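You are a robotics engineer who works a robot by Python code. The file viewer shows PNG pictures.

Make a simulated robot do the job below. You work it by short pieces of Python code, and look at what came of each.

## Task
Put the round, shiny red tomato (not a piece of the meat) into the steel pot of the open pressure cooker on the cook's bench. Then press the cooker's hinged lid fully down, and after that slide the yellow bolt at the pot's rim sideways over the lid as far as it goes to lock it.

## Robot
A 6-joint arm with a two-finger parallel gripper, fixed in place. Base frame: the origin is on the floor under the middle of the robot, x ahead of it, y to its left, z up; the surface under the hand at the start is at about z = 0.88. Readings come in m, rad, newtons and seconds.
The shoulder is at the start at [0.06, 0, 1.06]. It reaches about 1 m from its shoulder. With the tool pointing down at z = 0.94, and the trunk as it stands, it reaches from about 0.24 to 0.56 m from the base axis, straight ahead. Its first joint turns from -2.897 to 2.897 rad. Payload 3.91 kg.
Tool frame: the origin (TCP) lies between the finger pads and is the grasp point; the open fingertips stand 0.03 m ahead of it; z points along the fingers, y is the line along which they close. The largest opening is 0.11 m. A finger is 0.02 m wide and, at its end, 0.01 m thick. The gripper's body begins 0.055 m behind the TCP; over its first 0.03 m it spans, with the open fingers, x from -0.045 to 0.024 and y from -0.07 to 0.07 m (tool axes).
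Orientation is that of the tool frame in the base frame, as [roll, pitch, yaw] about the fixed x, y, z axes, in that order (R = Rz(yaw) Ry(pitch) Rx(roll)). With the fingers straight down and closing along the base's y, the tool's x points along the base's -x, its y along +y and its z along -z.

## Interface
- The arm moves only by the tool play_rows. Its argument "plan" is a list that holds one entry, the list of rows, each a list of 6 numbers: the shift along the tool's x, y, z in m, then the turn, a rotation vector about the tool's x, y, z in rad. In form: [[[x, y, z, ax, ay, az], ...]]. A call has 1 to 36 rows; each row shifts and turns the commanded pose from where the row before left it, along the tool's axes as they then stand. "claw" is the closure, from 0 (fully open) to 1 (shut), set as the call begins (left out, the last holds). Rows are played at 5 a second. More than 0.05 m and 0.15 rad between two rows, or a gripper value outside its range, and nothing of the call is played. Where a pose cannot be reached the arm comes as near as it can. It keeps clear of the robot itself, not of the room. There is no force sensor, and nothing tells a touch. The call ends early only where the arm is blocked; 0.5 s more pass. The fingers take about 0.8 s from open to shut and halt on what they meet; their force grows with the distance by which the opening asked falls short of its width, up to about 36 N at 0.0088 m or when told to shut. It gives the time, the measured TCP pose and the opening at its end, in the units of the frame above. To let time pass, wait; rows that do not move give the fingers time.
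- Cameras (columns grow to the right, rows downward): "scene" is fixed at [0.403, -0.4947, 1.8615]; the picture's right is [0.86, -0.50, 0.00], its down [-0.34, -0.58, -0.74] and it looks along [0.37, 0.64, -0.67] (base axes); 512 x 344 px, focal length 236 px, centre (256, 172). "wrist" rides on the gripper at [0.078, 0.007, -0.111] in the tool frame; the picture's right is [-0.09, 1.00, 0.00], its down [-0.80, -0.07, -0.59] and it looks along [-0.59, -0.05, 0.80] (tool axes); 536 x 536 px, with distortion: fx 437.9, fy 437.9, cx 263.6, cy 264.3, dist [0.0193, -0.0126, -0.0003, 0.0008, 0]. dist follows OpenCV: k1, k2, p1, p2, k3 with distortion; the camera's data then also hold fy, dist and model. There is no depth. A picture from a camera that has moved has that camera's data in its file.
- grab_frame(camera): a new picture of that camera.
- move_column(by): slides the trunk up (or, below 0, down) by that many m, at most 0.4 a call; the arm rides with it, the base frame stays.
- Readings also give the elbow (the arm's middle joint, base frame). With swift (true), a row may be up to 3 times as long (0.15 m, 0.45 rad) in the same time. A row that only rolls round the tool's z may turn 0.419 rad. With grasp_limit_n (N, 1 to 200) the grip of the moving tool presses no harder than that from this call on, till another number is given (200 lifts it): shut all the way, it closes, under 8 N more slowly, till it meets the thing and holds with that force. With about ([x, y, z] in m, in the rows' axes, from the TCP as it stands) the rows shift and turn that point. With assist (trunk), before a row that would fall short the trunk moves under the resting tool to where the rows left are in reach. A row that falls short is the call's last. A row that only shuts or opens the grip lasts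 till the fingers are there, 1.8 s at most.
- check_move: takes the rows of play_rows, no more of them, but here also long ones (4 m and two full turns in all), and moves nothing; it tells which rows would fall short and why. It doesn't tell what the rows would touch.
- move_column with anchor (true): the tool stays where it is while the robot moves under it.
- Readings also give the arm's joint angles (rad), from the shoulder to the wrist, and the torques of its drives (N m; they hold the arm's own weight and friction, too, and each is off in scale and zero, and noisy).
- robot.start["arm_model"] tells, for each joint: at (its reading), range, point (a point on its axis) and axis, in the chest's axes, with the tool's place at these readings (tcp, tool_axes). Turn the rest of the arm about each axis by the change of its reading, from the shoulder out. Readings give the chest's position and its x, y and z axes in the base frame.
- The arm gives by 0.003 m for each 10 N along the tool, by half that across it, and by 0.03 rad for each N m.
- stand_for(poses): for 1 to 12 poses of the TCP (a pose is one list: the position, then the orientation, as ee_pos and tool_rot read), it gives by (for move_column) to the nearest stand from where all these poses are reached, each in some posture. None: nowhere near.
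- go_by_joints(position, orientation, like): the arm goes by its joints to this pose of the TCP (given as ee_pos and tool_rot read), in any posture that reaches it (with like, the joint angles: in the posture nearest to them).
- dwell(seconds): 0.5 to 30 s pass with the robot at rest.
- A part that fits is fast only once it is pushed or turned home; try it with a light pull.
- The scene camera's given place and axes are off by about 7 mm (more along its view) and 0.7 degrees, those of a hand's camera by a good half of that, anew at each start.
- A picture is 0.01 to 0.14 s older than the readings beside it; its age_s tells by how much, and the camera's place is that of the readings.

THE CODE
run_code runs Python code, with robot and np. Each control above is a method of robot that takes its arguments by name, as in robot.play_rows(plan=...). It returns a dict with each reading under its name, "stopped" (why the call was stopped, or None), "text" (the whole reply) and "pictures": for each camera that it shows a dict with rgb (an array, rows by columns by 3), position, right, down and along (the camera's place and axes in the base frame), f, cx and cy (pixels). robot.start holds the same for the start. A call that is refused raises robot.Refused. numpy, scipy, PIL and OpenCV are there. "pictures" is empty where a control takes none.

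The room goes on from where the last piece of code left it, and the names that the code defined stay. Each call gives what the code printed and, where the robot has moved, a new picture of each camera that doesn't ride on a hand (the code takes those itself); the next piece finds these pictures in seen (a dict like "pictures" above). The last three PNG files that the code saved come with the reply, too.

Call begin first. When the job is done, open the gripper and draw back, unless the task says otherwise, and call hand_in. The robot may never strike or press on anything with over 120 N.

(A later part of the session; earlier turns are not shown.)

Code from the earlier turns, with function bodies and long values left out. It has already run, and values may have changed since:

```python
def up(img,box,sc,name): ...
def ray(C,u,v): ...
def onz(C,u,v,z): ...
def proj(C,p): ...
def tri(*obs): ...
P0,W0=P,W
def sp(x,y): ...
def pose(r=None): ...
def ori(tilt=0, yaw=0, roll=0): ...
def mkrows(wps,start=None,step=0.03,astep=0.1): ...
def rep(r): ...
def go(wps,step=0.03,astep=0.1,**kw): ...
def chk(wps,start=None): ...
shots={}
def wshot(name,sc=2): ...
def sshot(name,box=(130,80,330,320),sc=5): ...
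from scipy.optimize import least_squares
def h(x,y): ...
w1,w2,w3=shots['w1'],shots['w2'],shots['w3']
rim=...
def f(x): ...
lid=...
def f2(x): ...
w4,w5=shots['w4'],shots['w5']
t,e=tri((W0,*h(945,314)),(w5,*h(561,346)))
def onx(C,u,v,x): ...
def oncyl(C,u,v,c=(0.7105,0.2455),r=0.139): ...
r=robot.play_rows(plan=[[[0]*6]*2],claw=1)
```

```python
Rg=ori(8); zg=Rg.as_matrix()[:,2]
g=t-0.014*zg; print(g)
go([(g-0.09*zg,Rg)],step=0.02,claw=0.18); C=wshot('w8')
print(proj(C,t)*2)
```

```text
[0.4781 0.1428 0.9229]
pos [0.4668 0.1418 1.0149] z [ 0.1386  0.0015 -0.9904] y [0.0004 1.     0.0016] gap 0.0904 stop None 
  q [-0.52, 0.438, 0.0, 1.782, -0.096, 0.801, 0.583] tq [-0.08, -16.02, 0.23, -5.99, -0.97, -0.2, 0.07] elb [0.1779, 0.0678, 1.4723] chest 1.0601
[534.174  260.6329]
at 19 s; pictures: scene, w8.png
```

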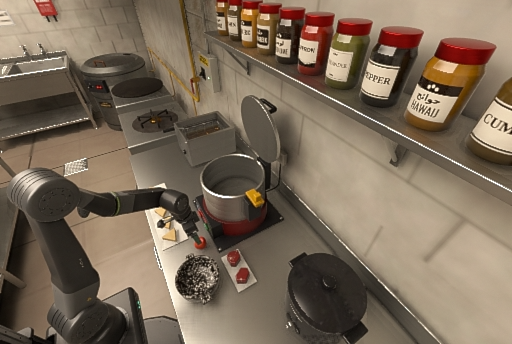

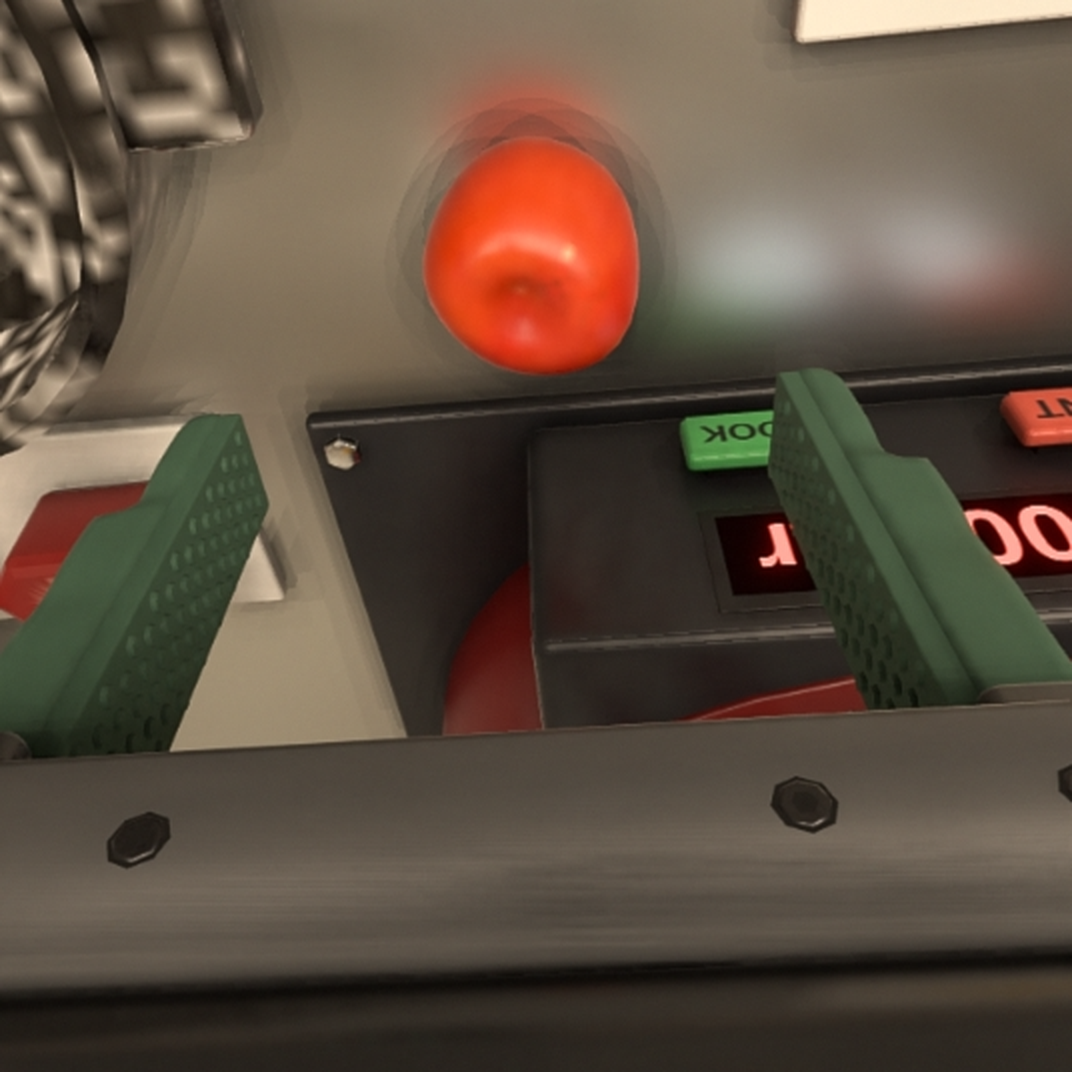

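```python
p,R=pose(); print('tip pred',proj(C,p+R.apply([0.01,0,0.03]))*2, proj(C,p+R.apply([0.01,0.045,0.03]))*2,proj(C,p+R.apply([-0.01,0.045,0.03]))*2)
print(tri((W0,*h(945,314)),(w5,*h(561,346)),(C,*h(532,260))))
print('screw',tri((w5,*h(418,499)),(C,*h(342,453))))
go([(g,Rg)],step=0.012); C=wshot('w9')
```

```text
tip pred [526.9817 366.3526] [785.9093 345.1926] [776.4894 444.2722]
(array([0.4798, 0.1425, 0.9095]), [0.0006, 0.0006, 0.0004])
screw (array([0.547 , 0.0758, 0.8961]), [0.0003, 0.0003])
pos [0.477  0.1415 0.9234] z [ 0.1386  0.0012 -0.9904] y [0.0024 1.     0.0016] gap 0.0904 stop None 
  q [-0.508, 0.637, 0.0, 1.834, -0.131, 0.55, 0.616] tq [0.25, -17.55, -0.13, -4.15, -0.69, -0.16, -0.05] elb [0.2503, 0.1031, 1.436] chest 1.0601
at 21 s; pictures: scene, w9.png
```

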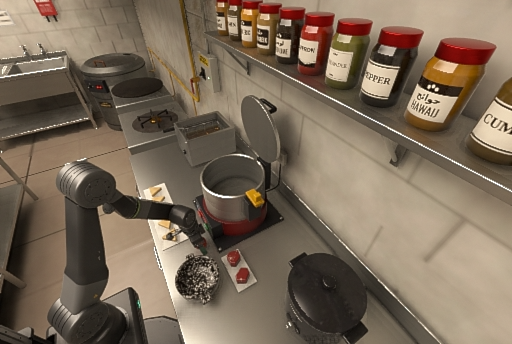

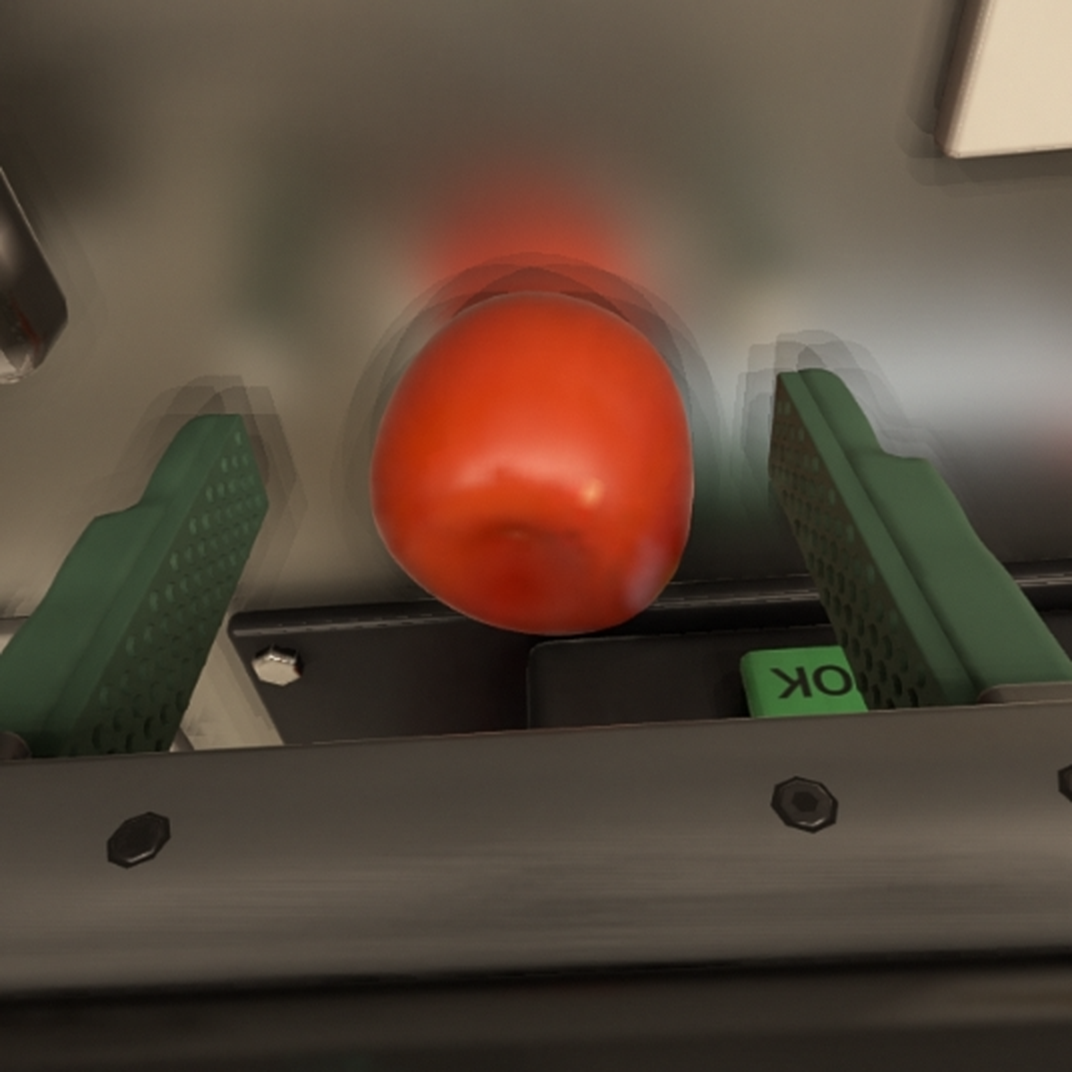

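```python
p,R=pose()
go([(p+[-0.002,0.004,0],Rg)],step=0.01)
r=robot.play_rows(plan=[[[0]*6]*6],claw=1,grasp_limit_n=9); rep(r); wshot('w10')
pg,_=pose()
go([(pg+[-0.005,0,0.05],Rg)],step=0.012); wshot('w11')
```

```text
pos [0.4756 0.1465 0.9229] z [ 0.1386  0.0012 -0.9904] y [0.0024 1.     0.0016] gap 0.0904 stop None 
  q [-0.52, 0.639, 0.0, 1.836, -0.134, 0.546, 0.632] tq [0.03, -18.42, -0.06, -4.09, -0.78, -0.15, -0.02] elb [0.248, 0.1043, 1.435] chest 1.0601
pos [0.4757 0.1469 0.9231] z [ 0.1415  0.0021 -0.9899] y [0.0032 1.     0.0026] gap 0.0489 stop None 
  q [-0.52, 0.639, 0.0, 1.836, -0.133, 0.545, 0.634] tq [0.22, -17.33, 0.11, -3.75, -0.64, 0.05, 0.01] elb [0.248, 0.1043, 1.435] chest 1.0601
pos [0.4699 0.1484 0.9725] z [ 0.1405  0.0034 -0.9901] y [-0.006   1.      0.0026] gap 0.0489 stop None 
  q [-0.529, 0.525, 0.0, 1.813, -0.11, 0.681, 0.604] tq [0.59, -16.2, 0.19, -5.76, -0.82, -0.11, -0.12] elb [0.2092, 0.085, 1.4575] chest 1.0601
at 27 s; pictures: scene, w10.png, w11.png
```

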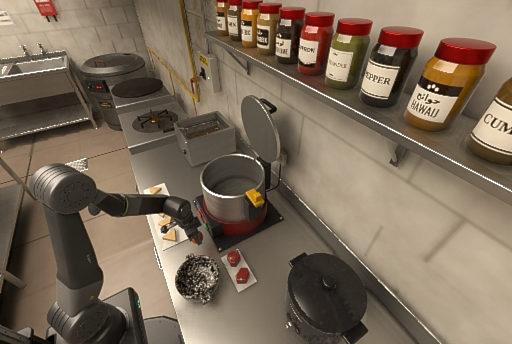

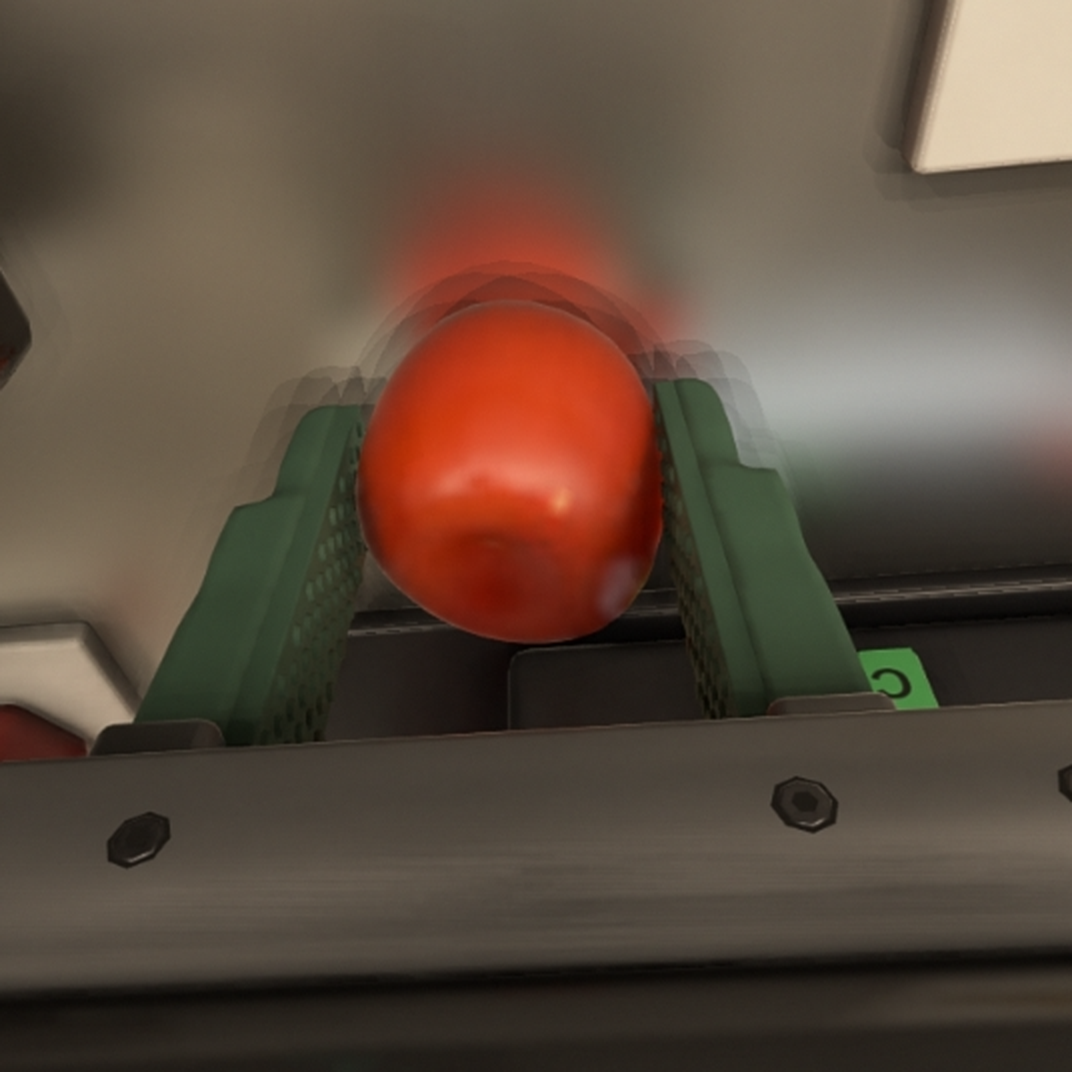

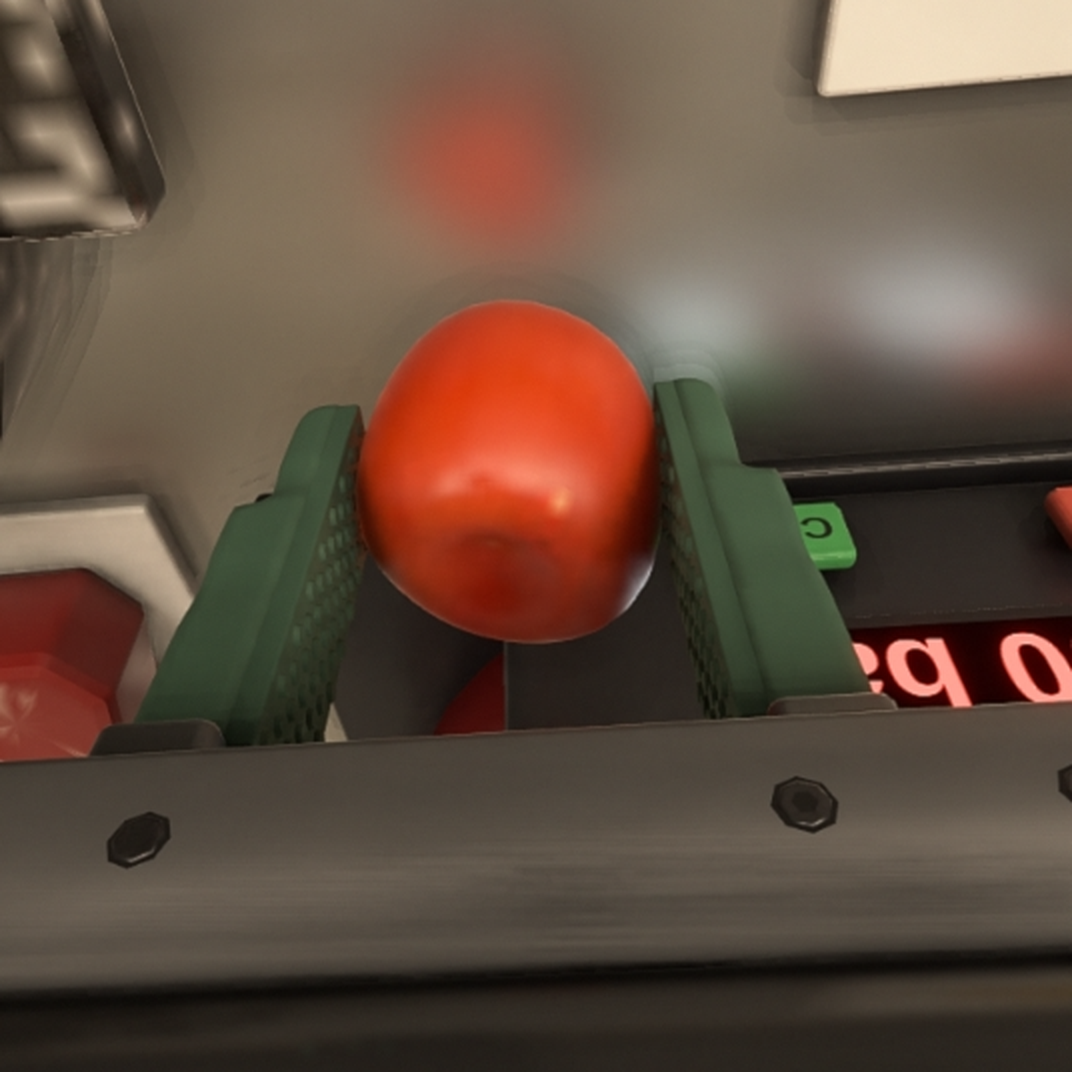

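```python
Rp=ori(12,15)
wp=[((0.46,0.15,1.24),Rg),((0.70,0.243,1.24),Rp),((0.712,0.246,1.04),ori(8,15))]
chk(wp)
go(wp[:2],step=0.025); wshot('w12'); sshot('s2')
```

```text
every row is in reach
pos [0.6994 0.2435 1.2395] z [ 0.2031  0.0475 -0.978 ] y [-0.2527  0.9675 -0.0055] gap 0.0489 stop None 
  q [-0.473, 0.806, 0.0, 0.504, -0.051, 1.625, 0.208] tq [-0.3, -25.91, 0.26, -8.96, -1.15, -0.32, 0.04] elb [0.3055, 0.1267, 1.3943] chest 1.0594
at 32 s; pictures: scene, w12.png, s2.png
```

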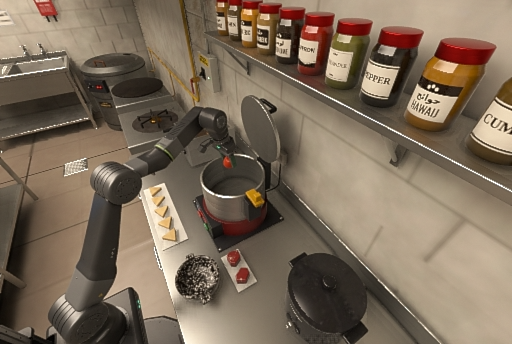

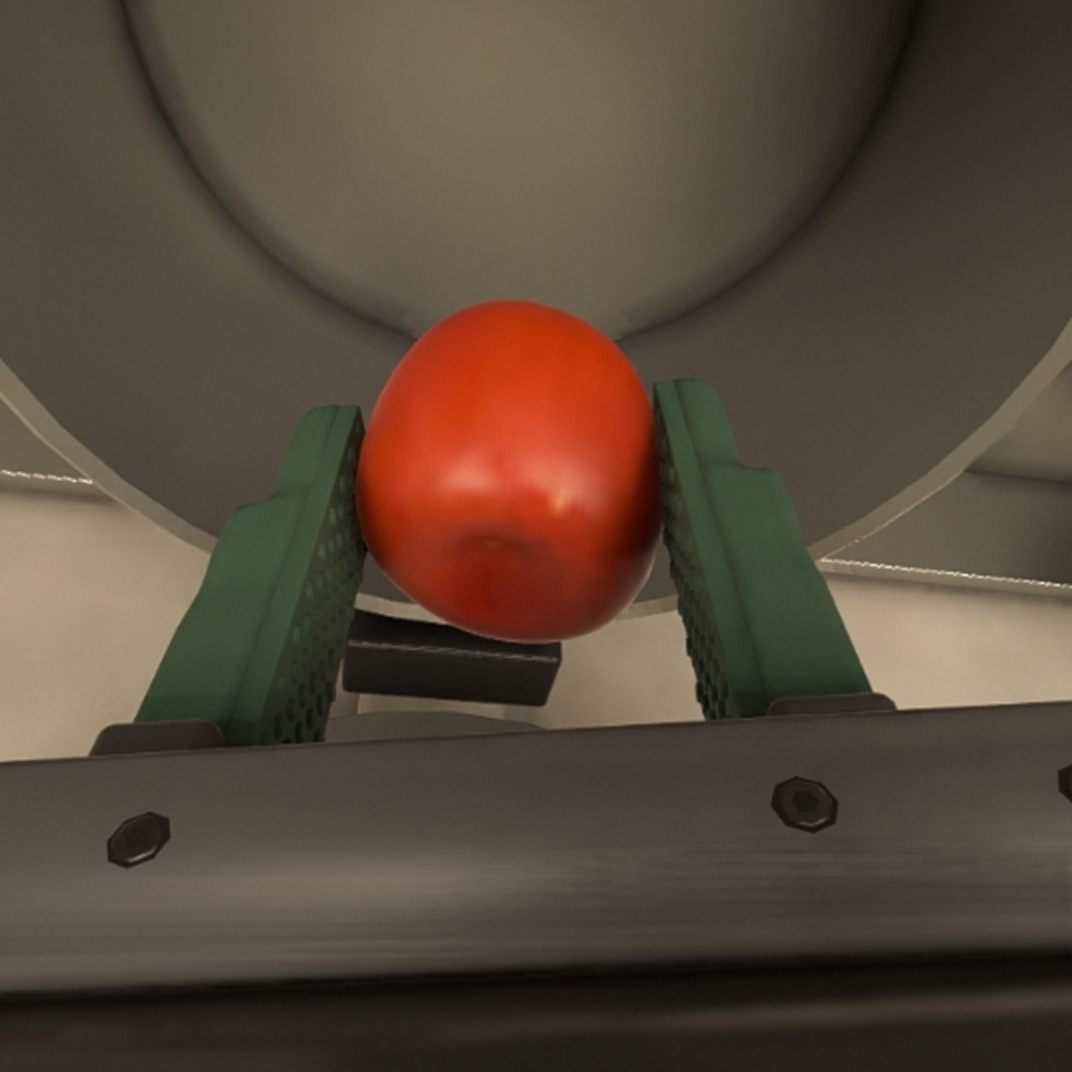

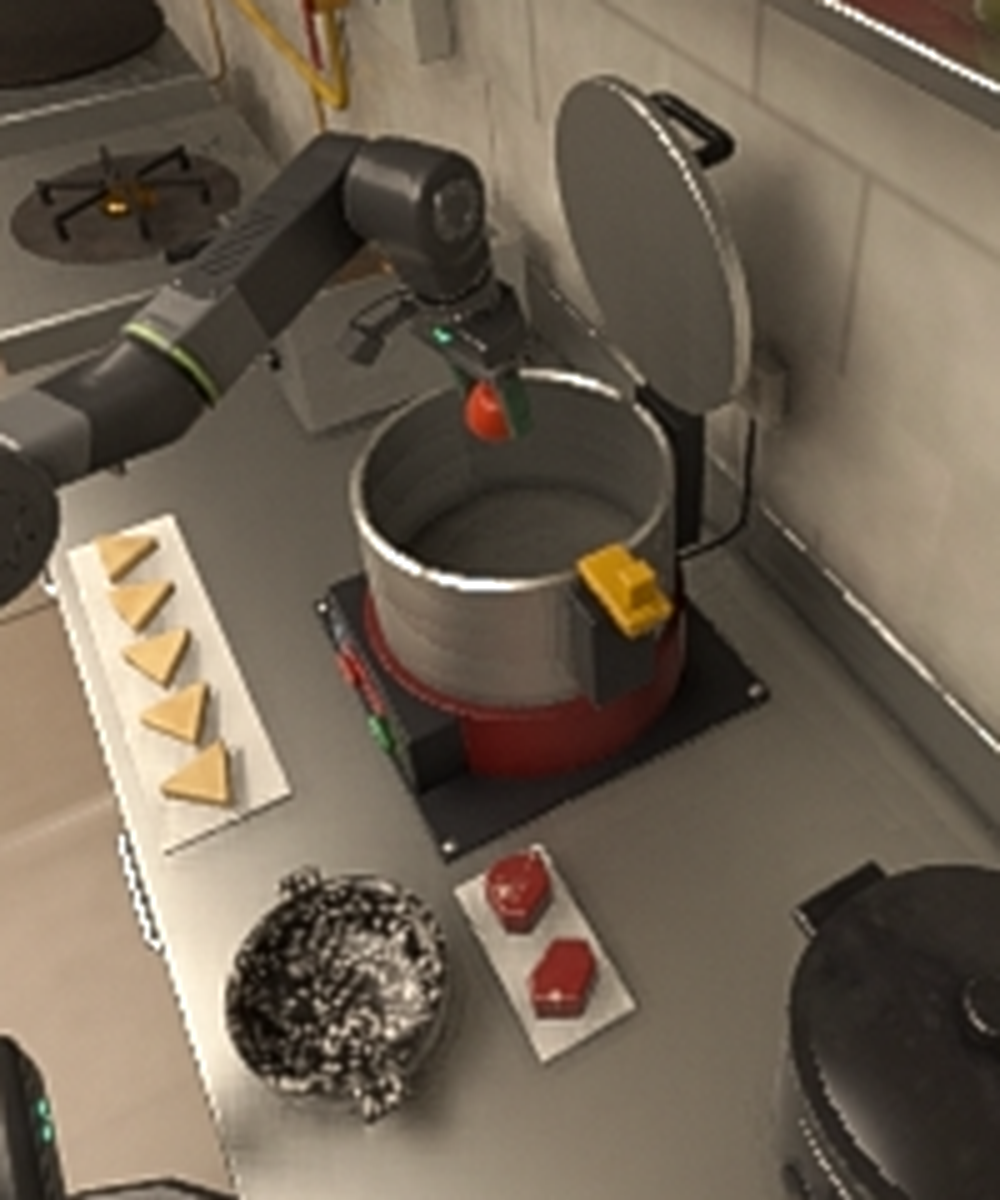

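```python
w12=shots['w12']
rim2=rim+[(w12,h(*p)) for p in [(3,402),(90,482),(200,548),(380,612),(660,613),(850,545),(970,468),(1068,362)]]
s=least_squares(lambda x:[np.linalg.norm(onz(C,*uv,x[2])[:2]-x[:2])-x[3] for C,uv in rim2],[0.7,0.24,1.12,0.13]); print('rim',s.x,np.abs(s.fun).max())
fl=[(w12,h(*p)) for p in [(125,10),(160,105),(230,215),(320,292),(400,330),(640,330),(740,280),(830,190),(890,85),(917,5)]]+[(w1,h(*p)) for p in [(445,328),(520,365),(600,376),(700,352)]]+[(w3,h(*p)) for p in [(600,56),(680,65),(780,45)]]
s=least_squares(lambda x:[np.linalg.norm(onz(C,*uv,x[2])[:2]-x[:2])-x[3] for C,uv in fl],[0.7,0.24,1.0,0.13]); print('floor',s.x,np.abs(s.fun).max())
Rp=ori(8,15)
wp=[((0.715,0.248,1.17),ori(10,15)),((0.724,0.25,1.075),Rp)]
chk(wp); go(wp,step=0.015); wshot('w13'); sshot('s3')
```

```text
rim [0.7107 0.2452 1.1499 0.1459] 0.0038852540556610637
floor [0.7124 0.2455 1.0008 0.1352] 0.0033881600444664595
every row is in reach
pos [0.7231 0.2494 1.0753] z [ 0.1289  0.0353 -0.991 ] y [-0.2597  0.9657  0.0006] gap 0.0489 stop None 
  q [-0.459, 0.948, 0.0, 0.689, -0.026, 1.37, 0.201] tq [0.09, -29.05, 0.34, -8.94, -1.07, -0.1, -0.04] elb [0.3469, 0.1439, 1.3505] chest 1.0594
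at 36 s; pictures: scene, w13.png, s3.png
```

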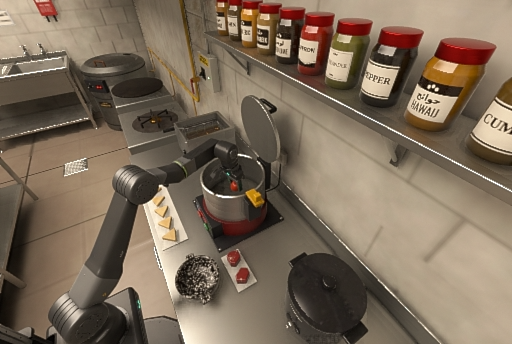

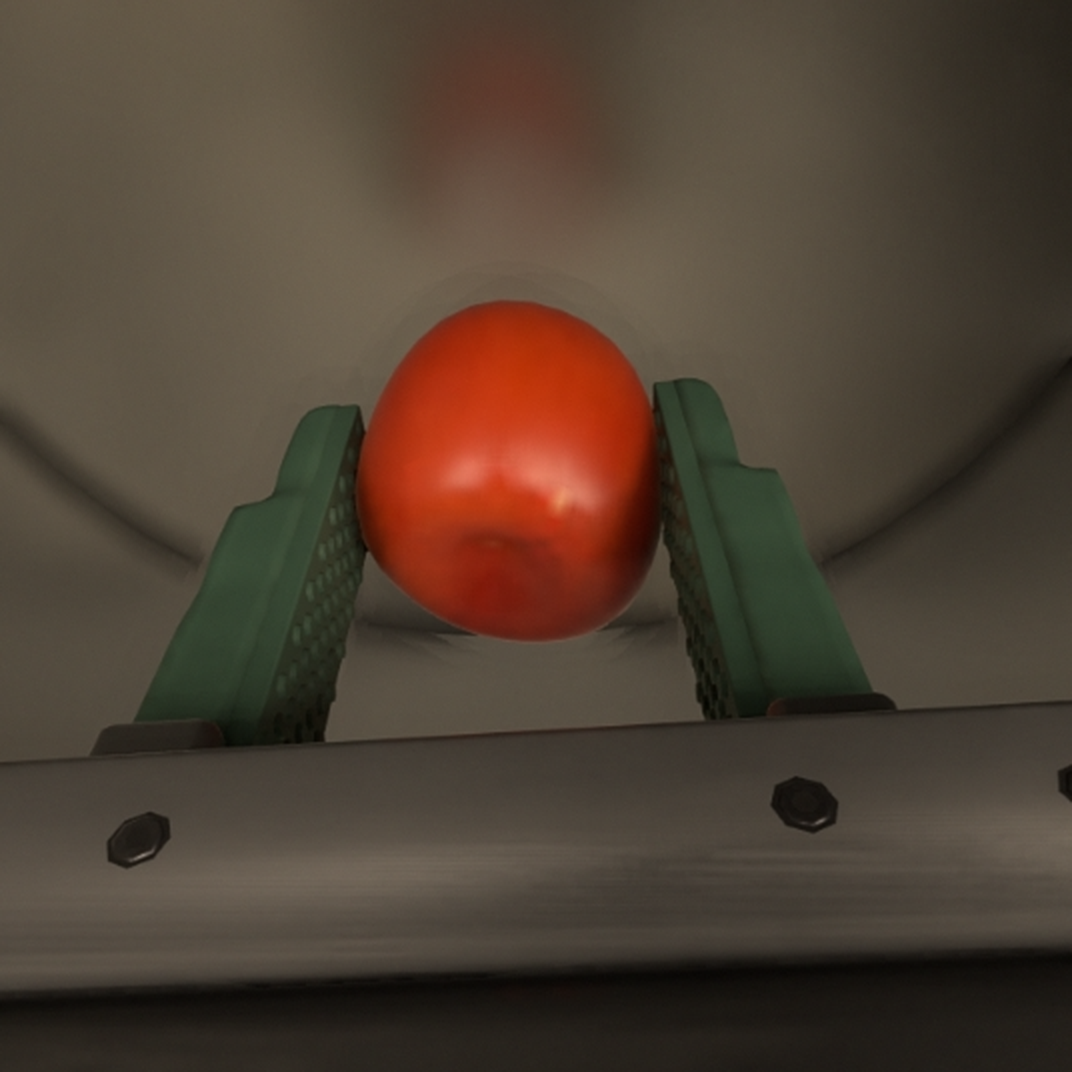

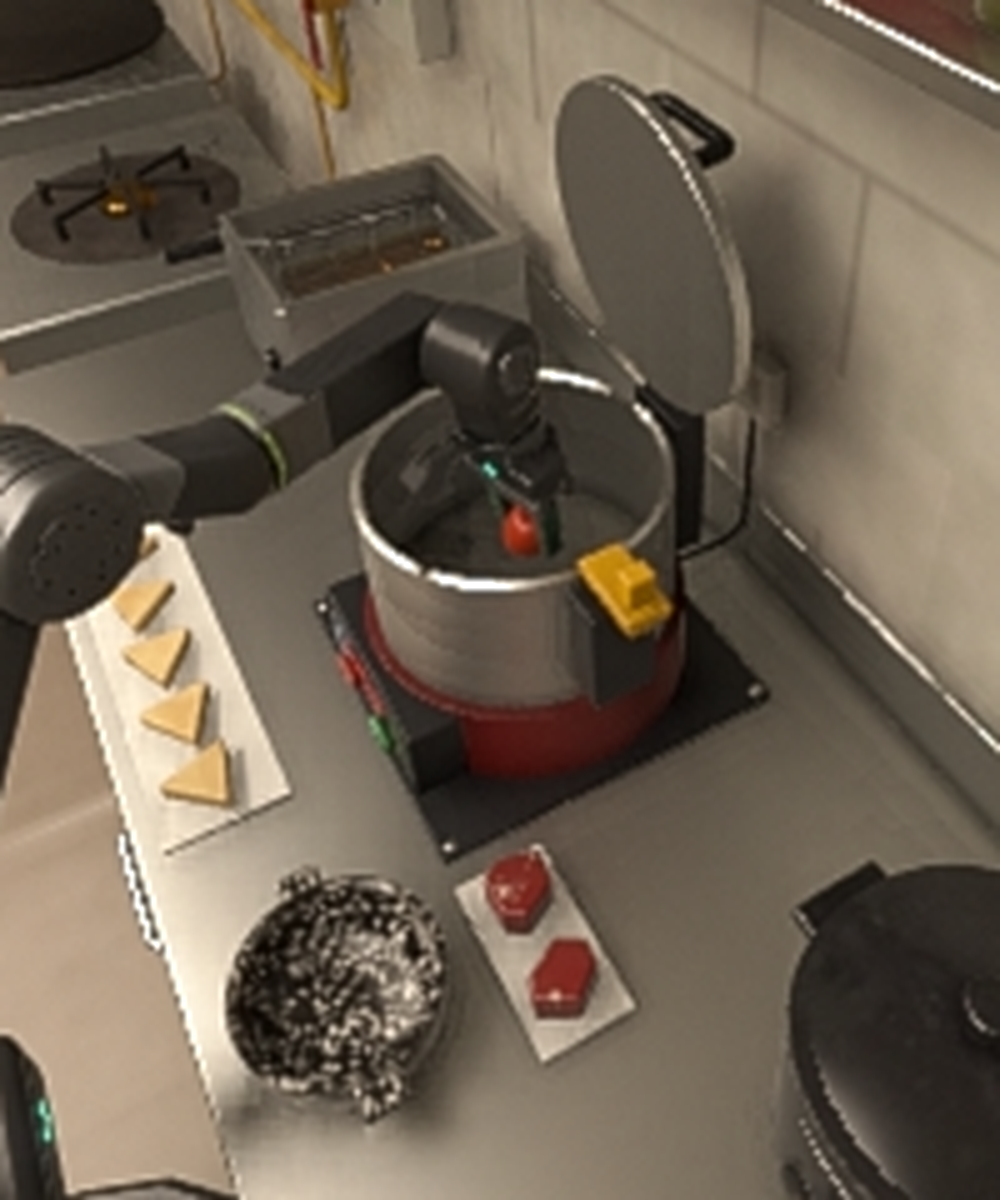

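```python
w13=shots['w13']
fl2=fl+[(w13,h(*p)) for p in [(5,415),(90,500),(190,563),(380,627),(650,625),(840,558),(950,482),(1065,365)]]
s=least_squares(lambda x:[np.linalg.norm(onz(C,*uv,x[2])[:2]-x[:2])-x[3] for C,uv in fl2],[0.7,0.24,1.0,0.13]); print('floor',s.x,np.abs(s.fun).max())
go([((0.724,0.25,1.043),Rp)],step=0.006); wshot('w14')
```

```text
floor [0.7131 0.2462 1.0006 0.135 ] 0.003297870553429394
pos [0.7243 0.25   1.0418] z [ 0.1279  0.035  -0.9912] y [-0.2597  0.9657  0.0006] gap 0.0489 stop None 
  q [-0.459, 0.972, 0.0, 0.737, -0.026, 1.3, 0.202] tq [-0.26, -29.58, 0.07, -8.54, -1.2, -0.19, 0.01] elb [0.3529, 0.1462, 1.3421] chest 1.0594
at 37 s; pictures: scene, w14.png
```

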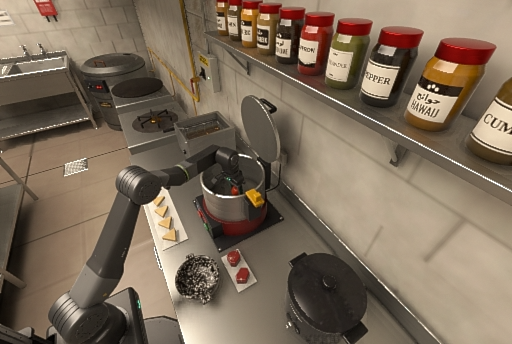

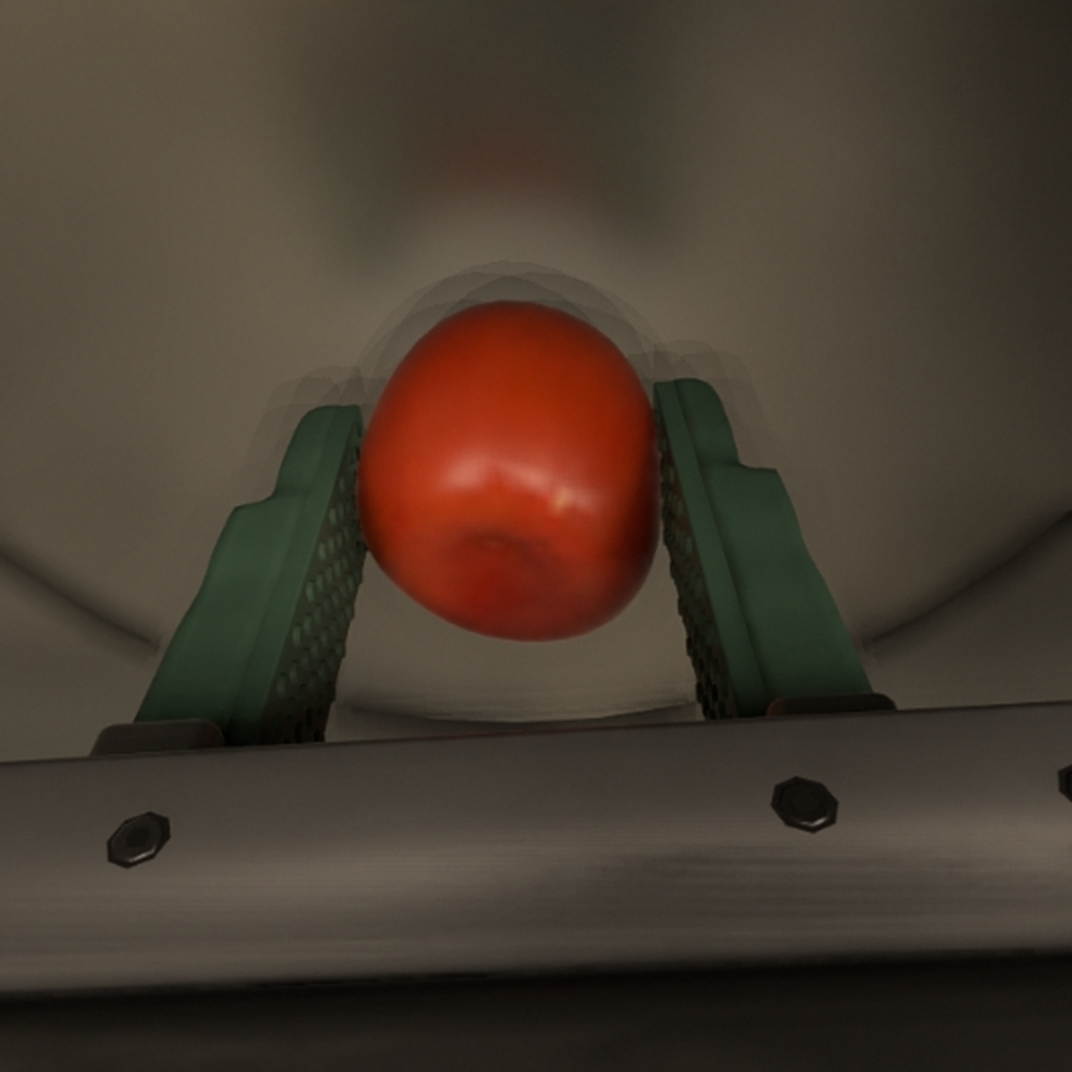

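```python
go([((0.724,0.25,1.0375),Rp)],step=0.003); wshot('w15')
r=robot.play_rows(plan=[[[0]*6]*5],claw=0.25); rep(r); wshot('w16')
go([((0.715,0.248,1.17),ori(10,15)),((0.68,0.24,1.25),ori(5,12))],step=0.02); wshot('w17')
```

```text
pos [0.7247 0.251  1.0396] z [ 0.1408  0.0365 -0.9894] y [-0.2613  0.9653 -0.0016] gap 0.0489 stop None 
  q [-0.461, 0.969, 0.0, 0.752, -0.03, 1.276, 0.204] tq [-0.26, -28.67, 0.2, -8.54, -1.16, -0.19, 0.01] elb [0.3511, 0.1477, 1.3447] chest 1.0594
pos [0.7247 0.2502 1.0375] z [ 0.1401  0.0353 -0.9895] y [-0.2612  0.9653 -0.0026] gap 0.0827 stop None 
  q [-0.459, 0.97, 0.0, 0.752, -0.03, 1.276, 0.204] tq [-0.2, -28.35, 0.28, -8.18, -1.06, -0.12, 0.0] elb [0.3511, 0.1466, 1.3465] chest 1.0594
pos [0.6762 0.2387 1.2514] z [ 0.0867  0.0242 -0.9959] y [-0.2085  0.978   0.0056] gap 0.0827 stop None 
  q [-0.473, 0.822, 0.0, 0.428, -0.019, 1.801, 0.258] tq [-0.27, -26.21, 0.13, -8.85, -0.97, -0.14, -0.05] elb [0.3088, 0.1279, 1.3878] chest 1.0594
at 43 s; pictures: scene, w15.png, w16.png, w17.png
```

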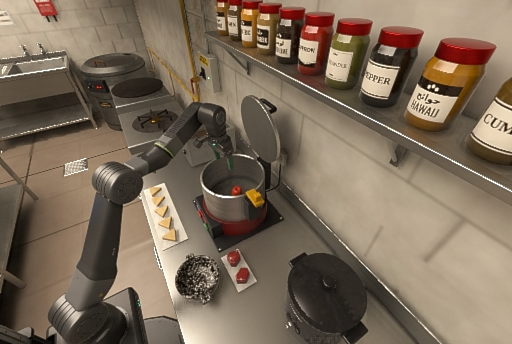

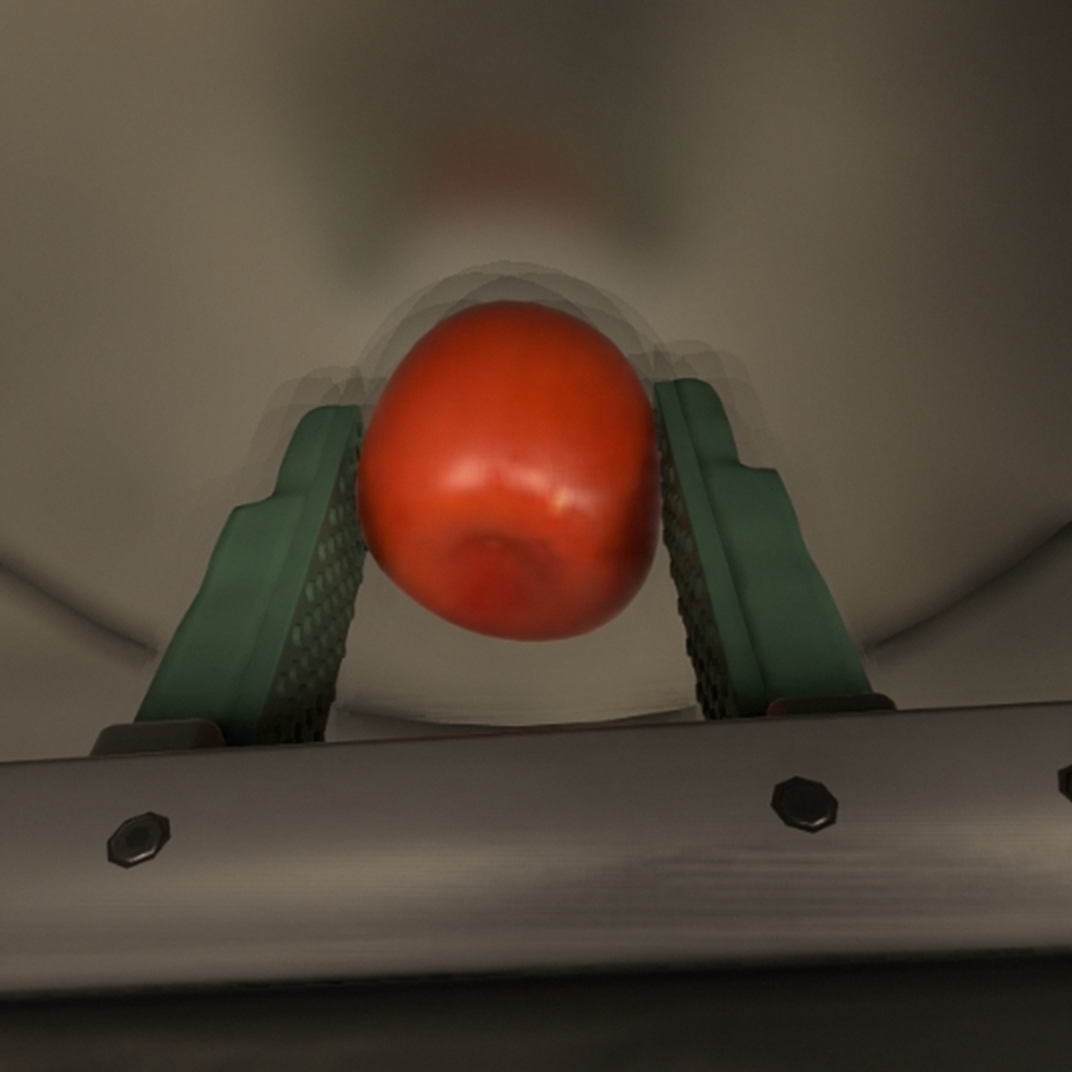

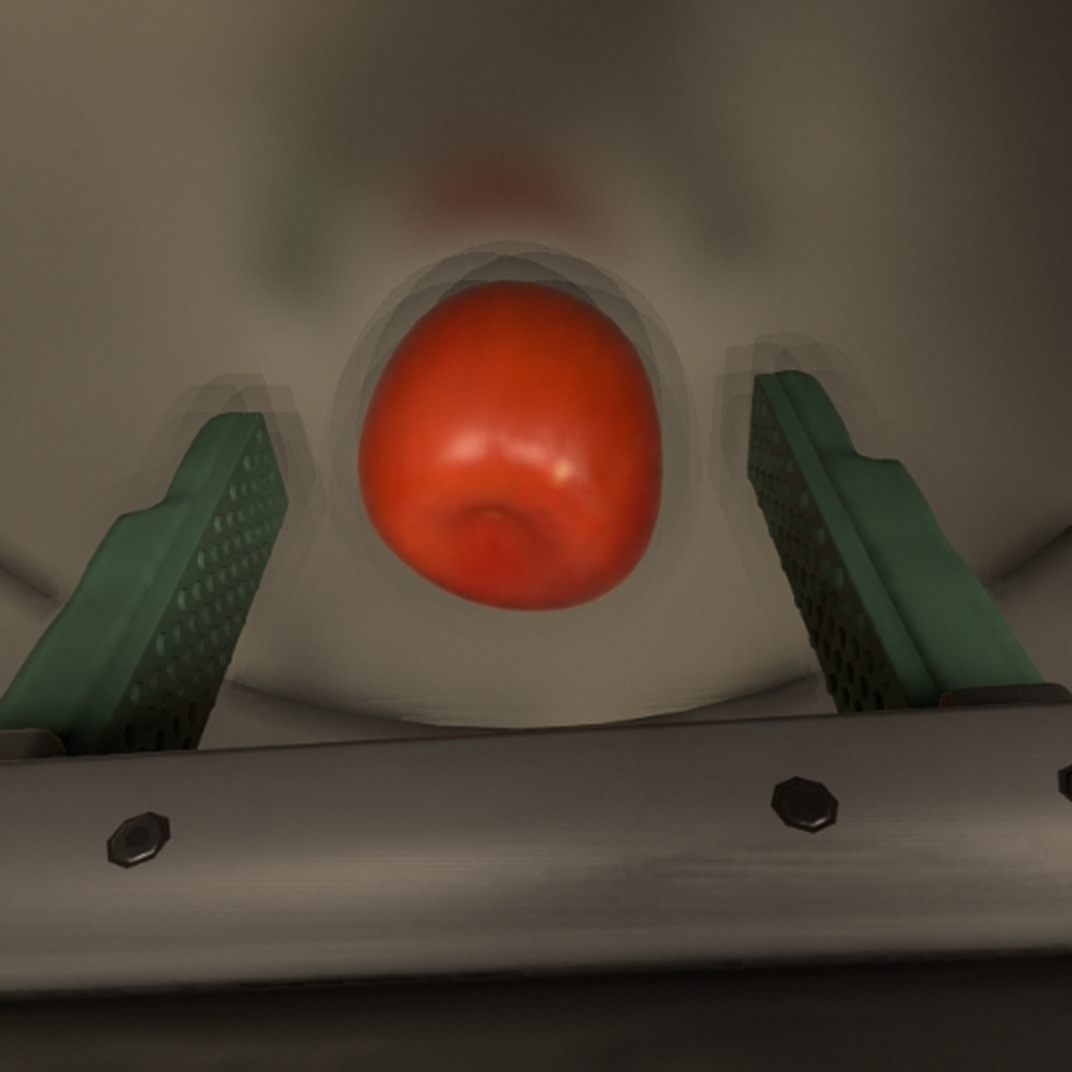

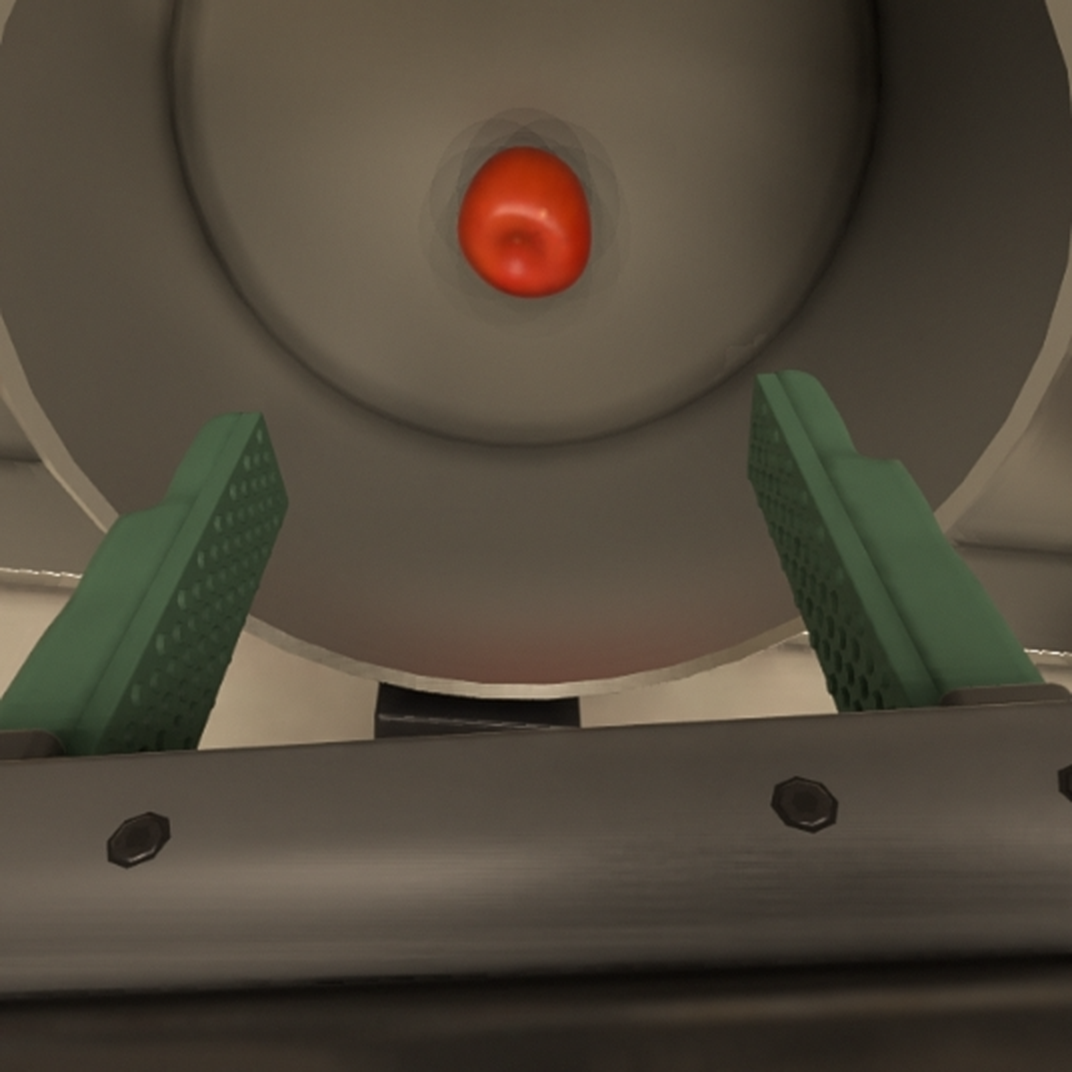

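```python
def cp(x,y): return (232+x/12-0.5,88+y/12-0.5)
s=least_squares(lambda x:np.r_[proj(P0,[x[0],0.2455+x[2],x[1]])-cp(365,140),proj(P0,[x[0],0.2455-x[2],x[1]])-cp(522,255)],[0.9,1.4,0.05]);print('handle',s.x,s.fun)
print('pred lid top/right',[(proj(P0,q)-[232,88]+0.5)*12 for q in ([0.836,0.2456,1.475],[0.85,0.097,1.3266])])
go([((0.60,0.15,1.30),ori(30,25))],claw=0.0)
r=robot.move_column(by=0.06); rep(r)
go([((0.70,-0.02,1.36),ori(55,55))]); wshot('w18')
for tl,yw in ((60,60),(60,70),(70,65),(50,65),(45,70),(80,70)):
    print(tl,yw); chk([((0.80,0.03,1.35),ori(tl,yw)),((0.85,0.12,1.34),ori(tl,yw))])
```

```text
handle [0.89   1.4315 0.0488] [ 0.0058 -0.0079 -0.0055  0.0074]
pred lid top/right [array([301.4875, 105.8222]), array([572.6367, 713.7463])]
pos [0.6027 0.152  1.2988] z [ 0.4573  0.2072 -0.8648] y [-0.4217  0.9067 -0.0057] gap 0.11 stop None 
  q [-0.38, 0.332, 0.0, 1.114, 0.026, 1.169, -0.063] tq [-0.62, -15.47, -0.04, -9.38, -1.09, -0.44, 0.01] elb [0.1481, 0.0335, 1.4862] chest 1.0609
pos [0.6044 0.1527 1.3576] z [ 0.4558  0.2065 -0.8658] y [-0.423   0.9061 -0.0066] gap 0.11 stop None 
  q [-0.38, 0.333, 0.0, 1.115, 0.024, 1.168, -0.061] tq [-0.11, -16.59, 0.39, -9.44, -1.02, -0.47, 0.0] elb [0.1463, 0.0337, 1.543] chest 1.1194
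pos [ 0.6968 -0.0237  1.3592] z [ 0.4651  0.6744 -0.5735] y [-0.8213  0.5705  0.0049] gap 0.11 stop None 
  q [0.218, 0.569, 0.0, 0.815, 0.887, 1.37, -1.187] tq [-0.41, -21.19, 0.18, -9.2, 0.1, -0.39, 0.02] elb [0.2466, -0.0431, 1.5086] chest 1.121
60 60
every row is in reach
60 70
would fall short: row 4 (row 4: joint 3 at its end (1 is at the shoulder); short by 0.023 m and 0.0 rad; no clear posture reaches the last pose from here; it does with the tool turned by [-0.087, -0.244, -0.454] rad about the base axes; with assist the robot looks for a place from which the rows are in reach)
70 65
every row is in reach
50 65
would fall short: row 4 (row 4: joint 3 at its end (1 is at the shoulder); short by 0.04 m and 0.0 rad; no clear posture reaches the last pose from here; it does with the tool turned by [-0.14, -0.297, -0.401] rad about the base axes; with assist the robot looks for a place from which the rows are in reach)
45 70
would fall short: row 3, 4 (row 3: joint 3 at its end (1 is at the shoulder); short by 0.054 m and 0.0 rad; no clear posture reaches the last pose from here; it does with the tool turned by [0.262, -0.367, -0.262] rad about the base axes; with assist the robot looks for a place from which the rows are in reach)
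80 70
every row is in reach
at 48 s; pictures: scene, w18.png
```

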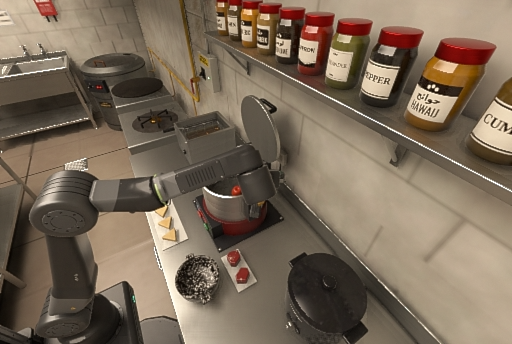

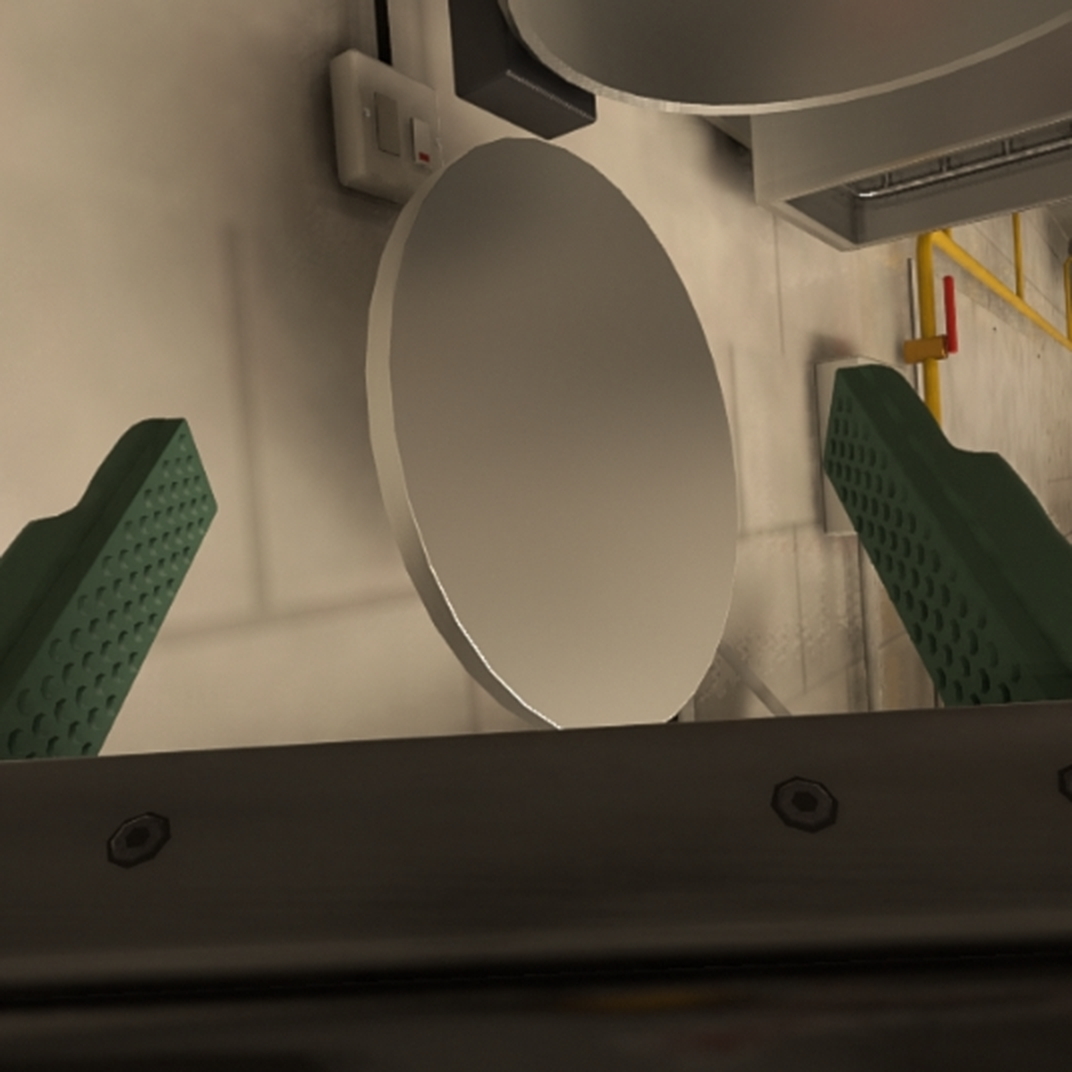

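```python
w18=shots['w18']
lid+= [(w18,h(*p)) for p in [(520,138),(600,170),(670,265),(720,390),(739,520),(728,625),(690,700),(389,370),(400,260),(440,178),(400,470),(435,575),(490,668),(555,725)]]+[(w4,h(*p)) for p in [(381,20),(392,100),(425,190),(490,280),(560,333),(640,350),(720,325),(780,255),(815,160),(822,50)]]
s2=least_squares(f2,[0.87,0.24,1.28,0.14,0,0]); print('lid',s2.x,np.degrees(s2.x[4:]),np.abs(s2.fun).max())
x=s2.x; n=np.array([np.cos(x[4])*np.cos(x[5]),np.cos(x[4])*np.sin(x[5]),-np.sin(x[4])])
def f3(tt):
    out=[]
    for p in [(366,370),(377,260),(378,470),(415,590),(470,675)]:
        o,d=ray(w18,*h(*p));c=x[:3]+tt[0]*n;q=o+d*((c-o)@n)/(d@n);out.append(np.linalg.norm(q-c)-x[3])
    return out
print('thick',least_squares(f3,[0.01]).x)
H=np.array([0.876,0.2455,1.163])
def lidf(th):
    th=np.radians(th); return np.array([-np.cos(th),0,np.sin(th)]),np.array([np.sin(th),0,np.cos(th)])
def boxpts(lo,hi,s=0.004):
    ax=[np.linspace(a,b,max(2,int((b-a)/s)+1)) for a,b in zip(lo,hi)]
    return np.stack(np.meshgrid(*ax),-1).reshape(-1,3)
def handpts(gap):
    g=gap/2
    d={}
    d['f-']=np.r_[boxpts((-.01,-g-.01,0.01),(.01,-g,.03),.002),boxpts((-.012,-g-.017,-.055),(.012,-g,.01),.002)]
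    d['f+']=d['f-']*[1,-1,1]
    d['body']=boxpts((-.045,-.07,-.1),(.024,.07,-.055))
    d['wrist']=boxpts((-.05,-.06,-.26),(.05,.06,-.1),.01)
    d['cam']=boxpts((.03,-.02,-.145),(.105,.03,-.095),.008)
    return d
def dcyl(r,zz,R,z0,z1):
    a=r-R; b=np.maximum(z0-zz,zz-z1)
    return np.hypot(np.maximum(a,0),np.maximum(b,0))+np.minimum(np.maximum(a,b),0)
def dbox(P,lo,hi):
    q=np.maximum(np.array(lo)-P,P-np.array(hi)); return np.linalg.norm(np.maximum(q,0),axis=1)+np.minimum(q.max(1),0)
def dlid(P,th):
    u,n=lidf(th); q=P-H; L=np.c_[q@u,q[:,1],q@n]
    return dcyl(np.hypot(L[:,0]-0.1655,L[:,1]),L[:,2],0.149,-0.012,0.001), dbox(L,(0.25,-.06,0),(0.28,.06,.05))
def clear(p,R,gap,th):
    out={}
    for k,v in handpts(gap).items():
        P=R.apply(v)+p; a,b=dlid(P,th)
        pot=dcyl(np.hypot(P[:,0]-.7107,P[:,1]-.2455),P[:,2],.147,.9,1.15).min()
        bolt=dbox(P,(.69,0.0,1.14),(.735,.087,1.212)).min()
        out[k]=tuple(int(round(1000*z)) for z in (a.min(),b.min(),pot,bolt))
    return out
for p in ([0.80,0.04,1.375],[0.825,0.085,1.36],[0.845,0.122,1.35]):
    print(p,clear(np.array(p),ori(72,62),0.08,85))
```

```text
lid [ 0.8504  0.2452  1.3263  0.1483 -0.0957 -0.01  ] [-5.4838 -0.5711] 0.004826244883120112
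thick [0.0139]
[0.8, 0.04, 1.375] {'f-': (53, 141, 228, 181), 'f+': (68, 129, 207, 148), 'body': (129, 191, 233, 157), 'wrist': (174, 233, 245, 149), 'cam': (175, 256, 217, 107)}
[0.825, 0.085, 1.36] {'f-': (14, 106, 207, 183), 'f+': (42, 90, 191, 143), 'body': (76, 140, 207, 142), 'wrist': (121, 181, 210, 131), 'cam': (122, 208, 177, 78)}
[0.845, 0.122, 1.35] {'f-': (14, 85, 194, 186), 'f+': (23, 71, 181, 147), 'body': (33, 99, 194, 135), 'wrist': (78, 139, 190, 121), 'cam': (80, 171, 150, 72)}
at 48 s; pictures: none, as the robot has not moved
```

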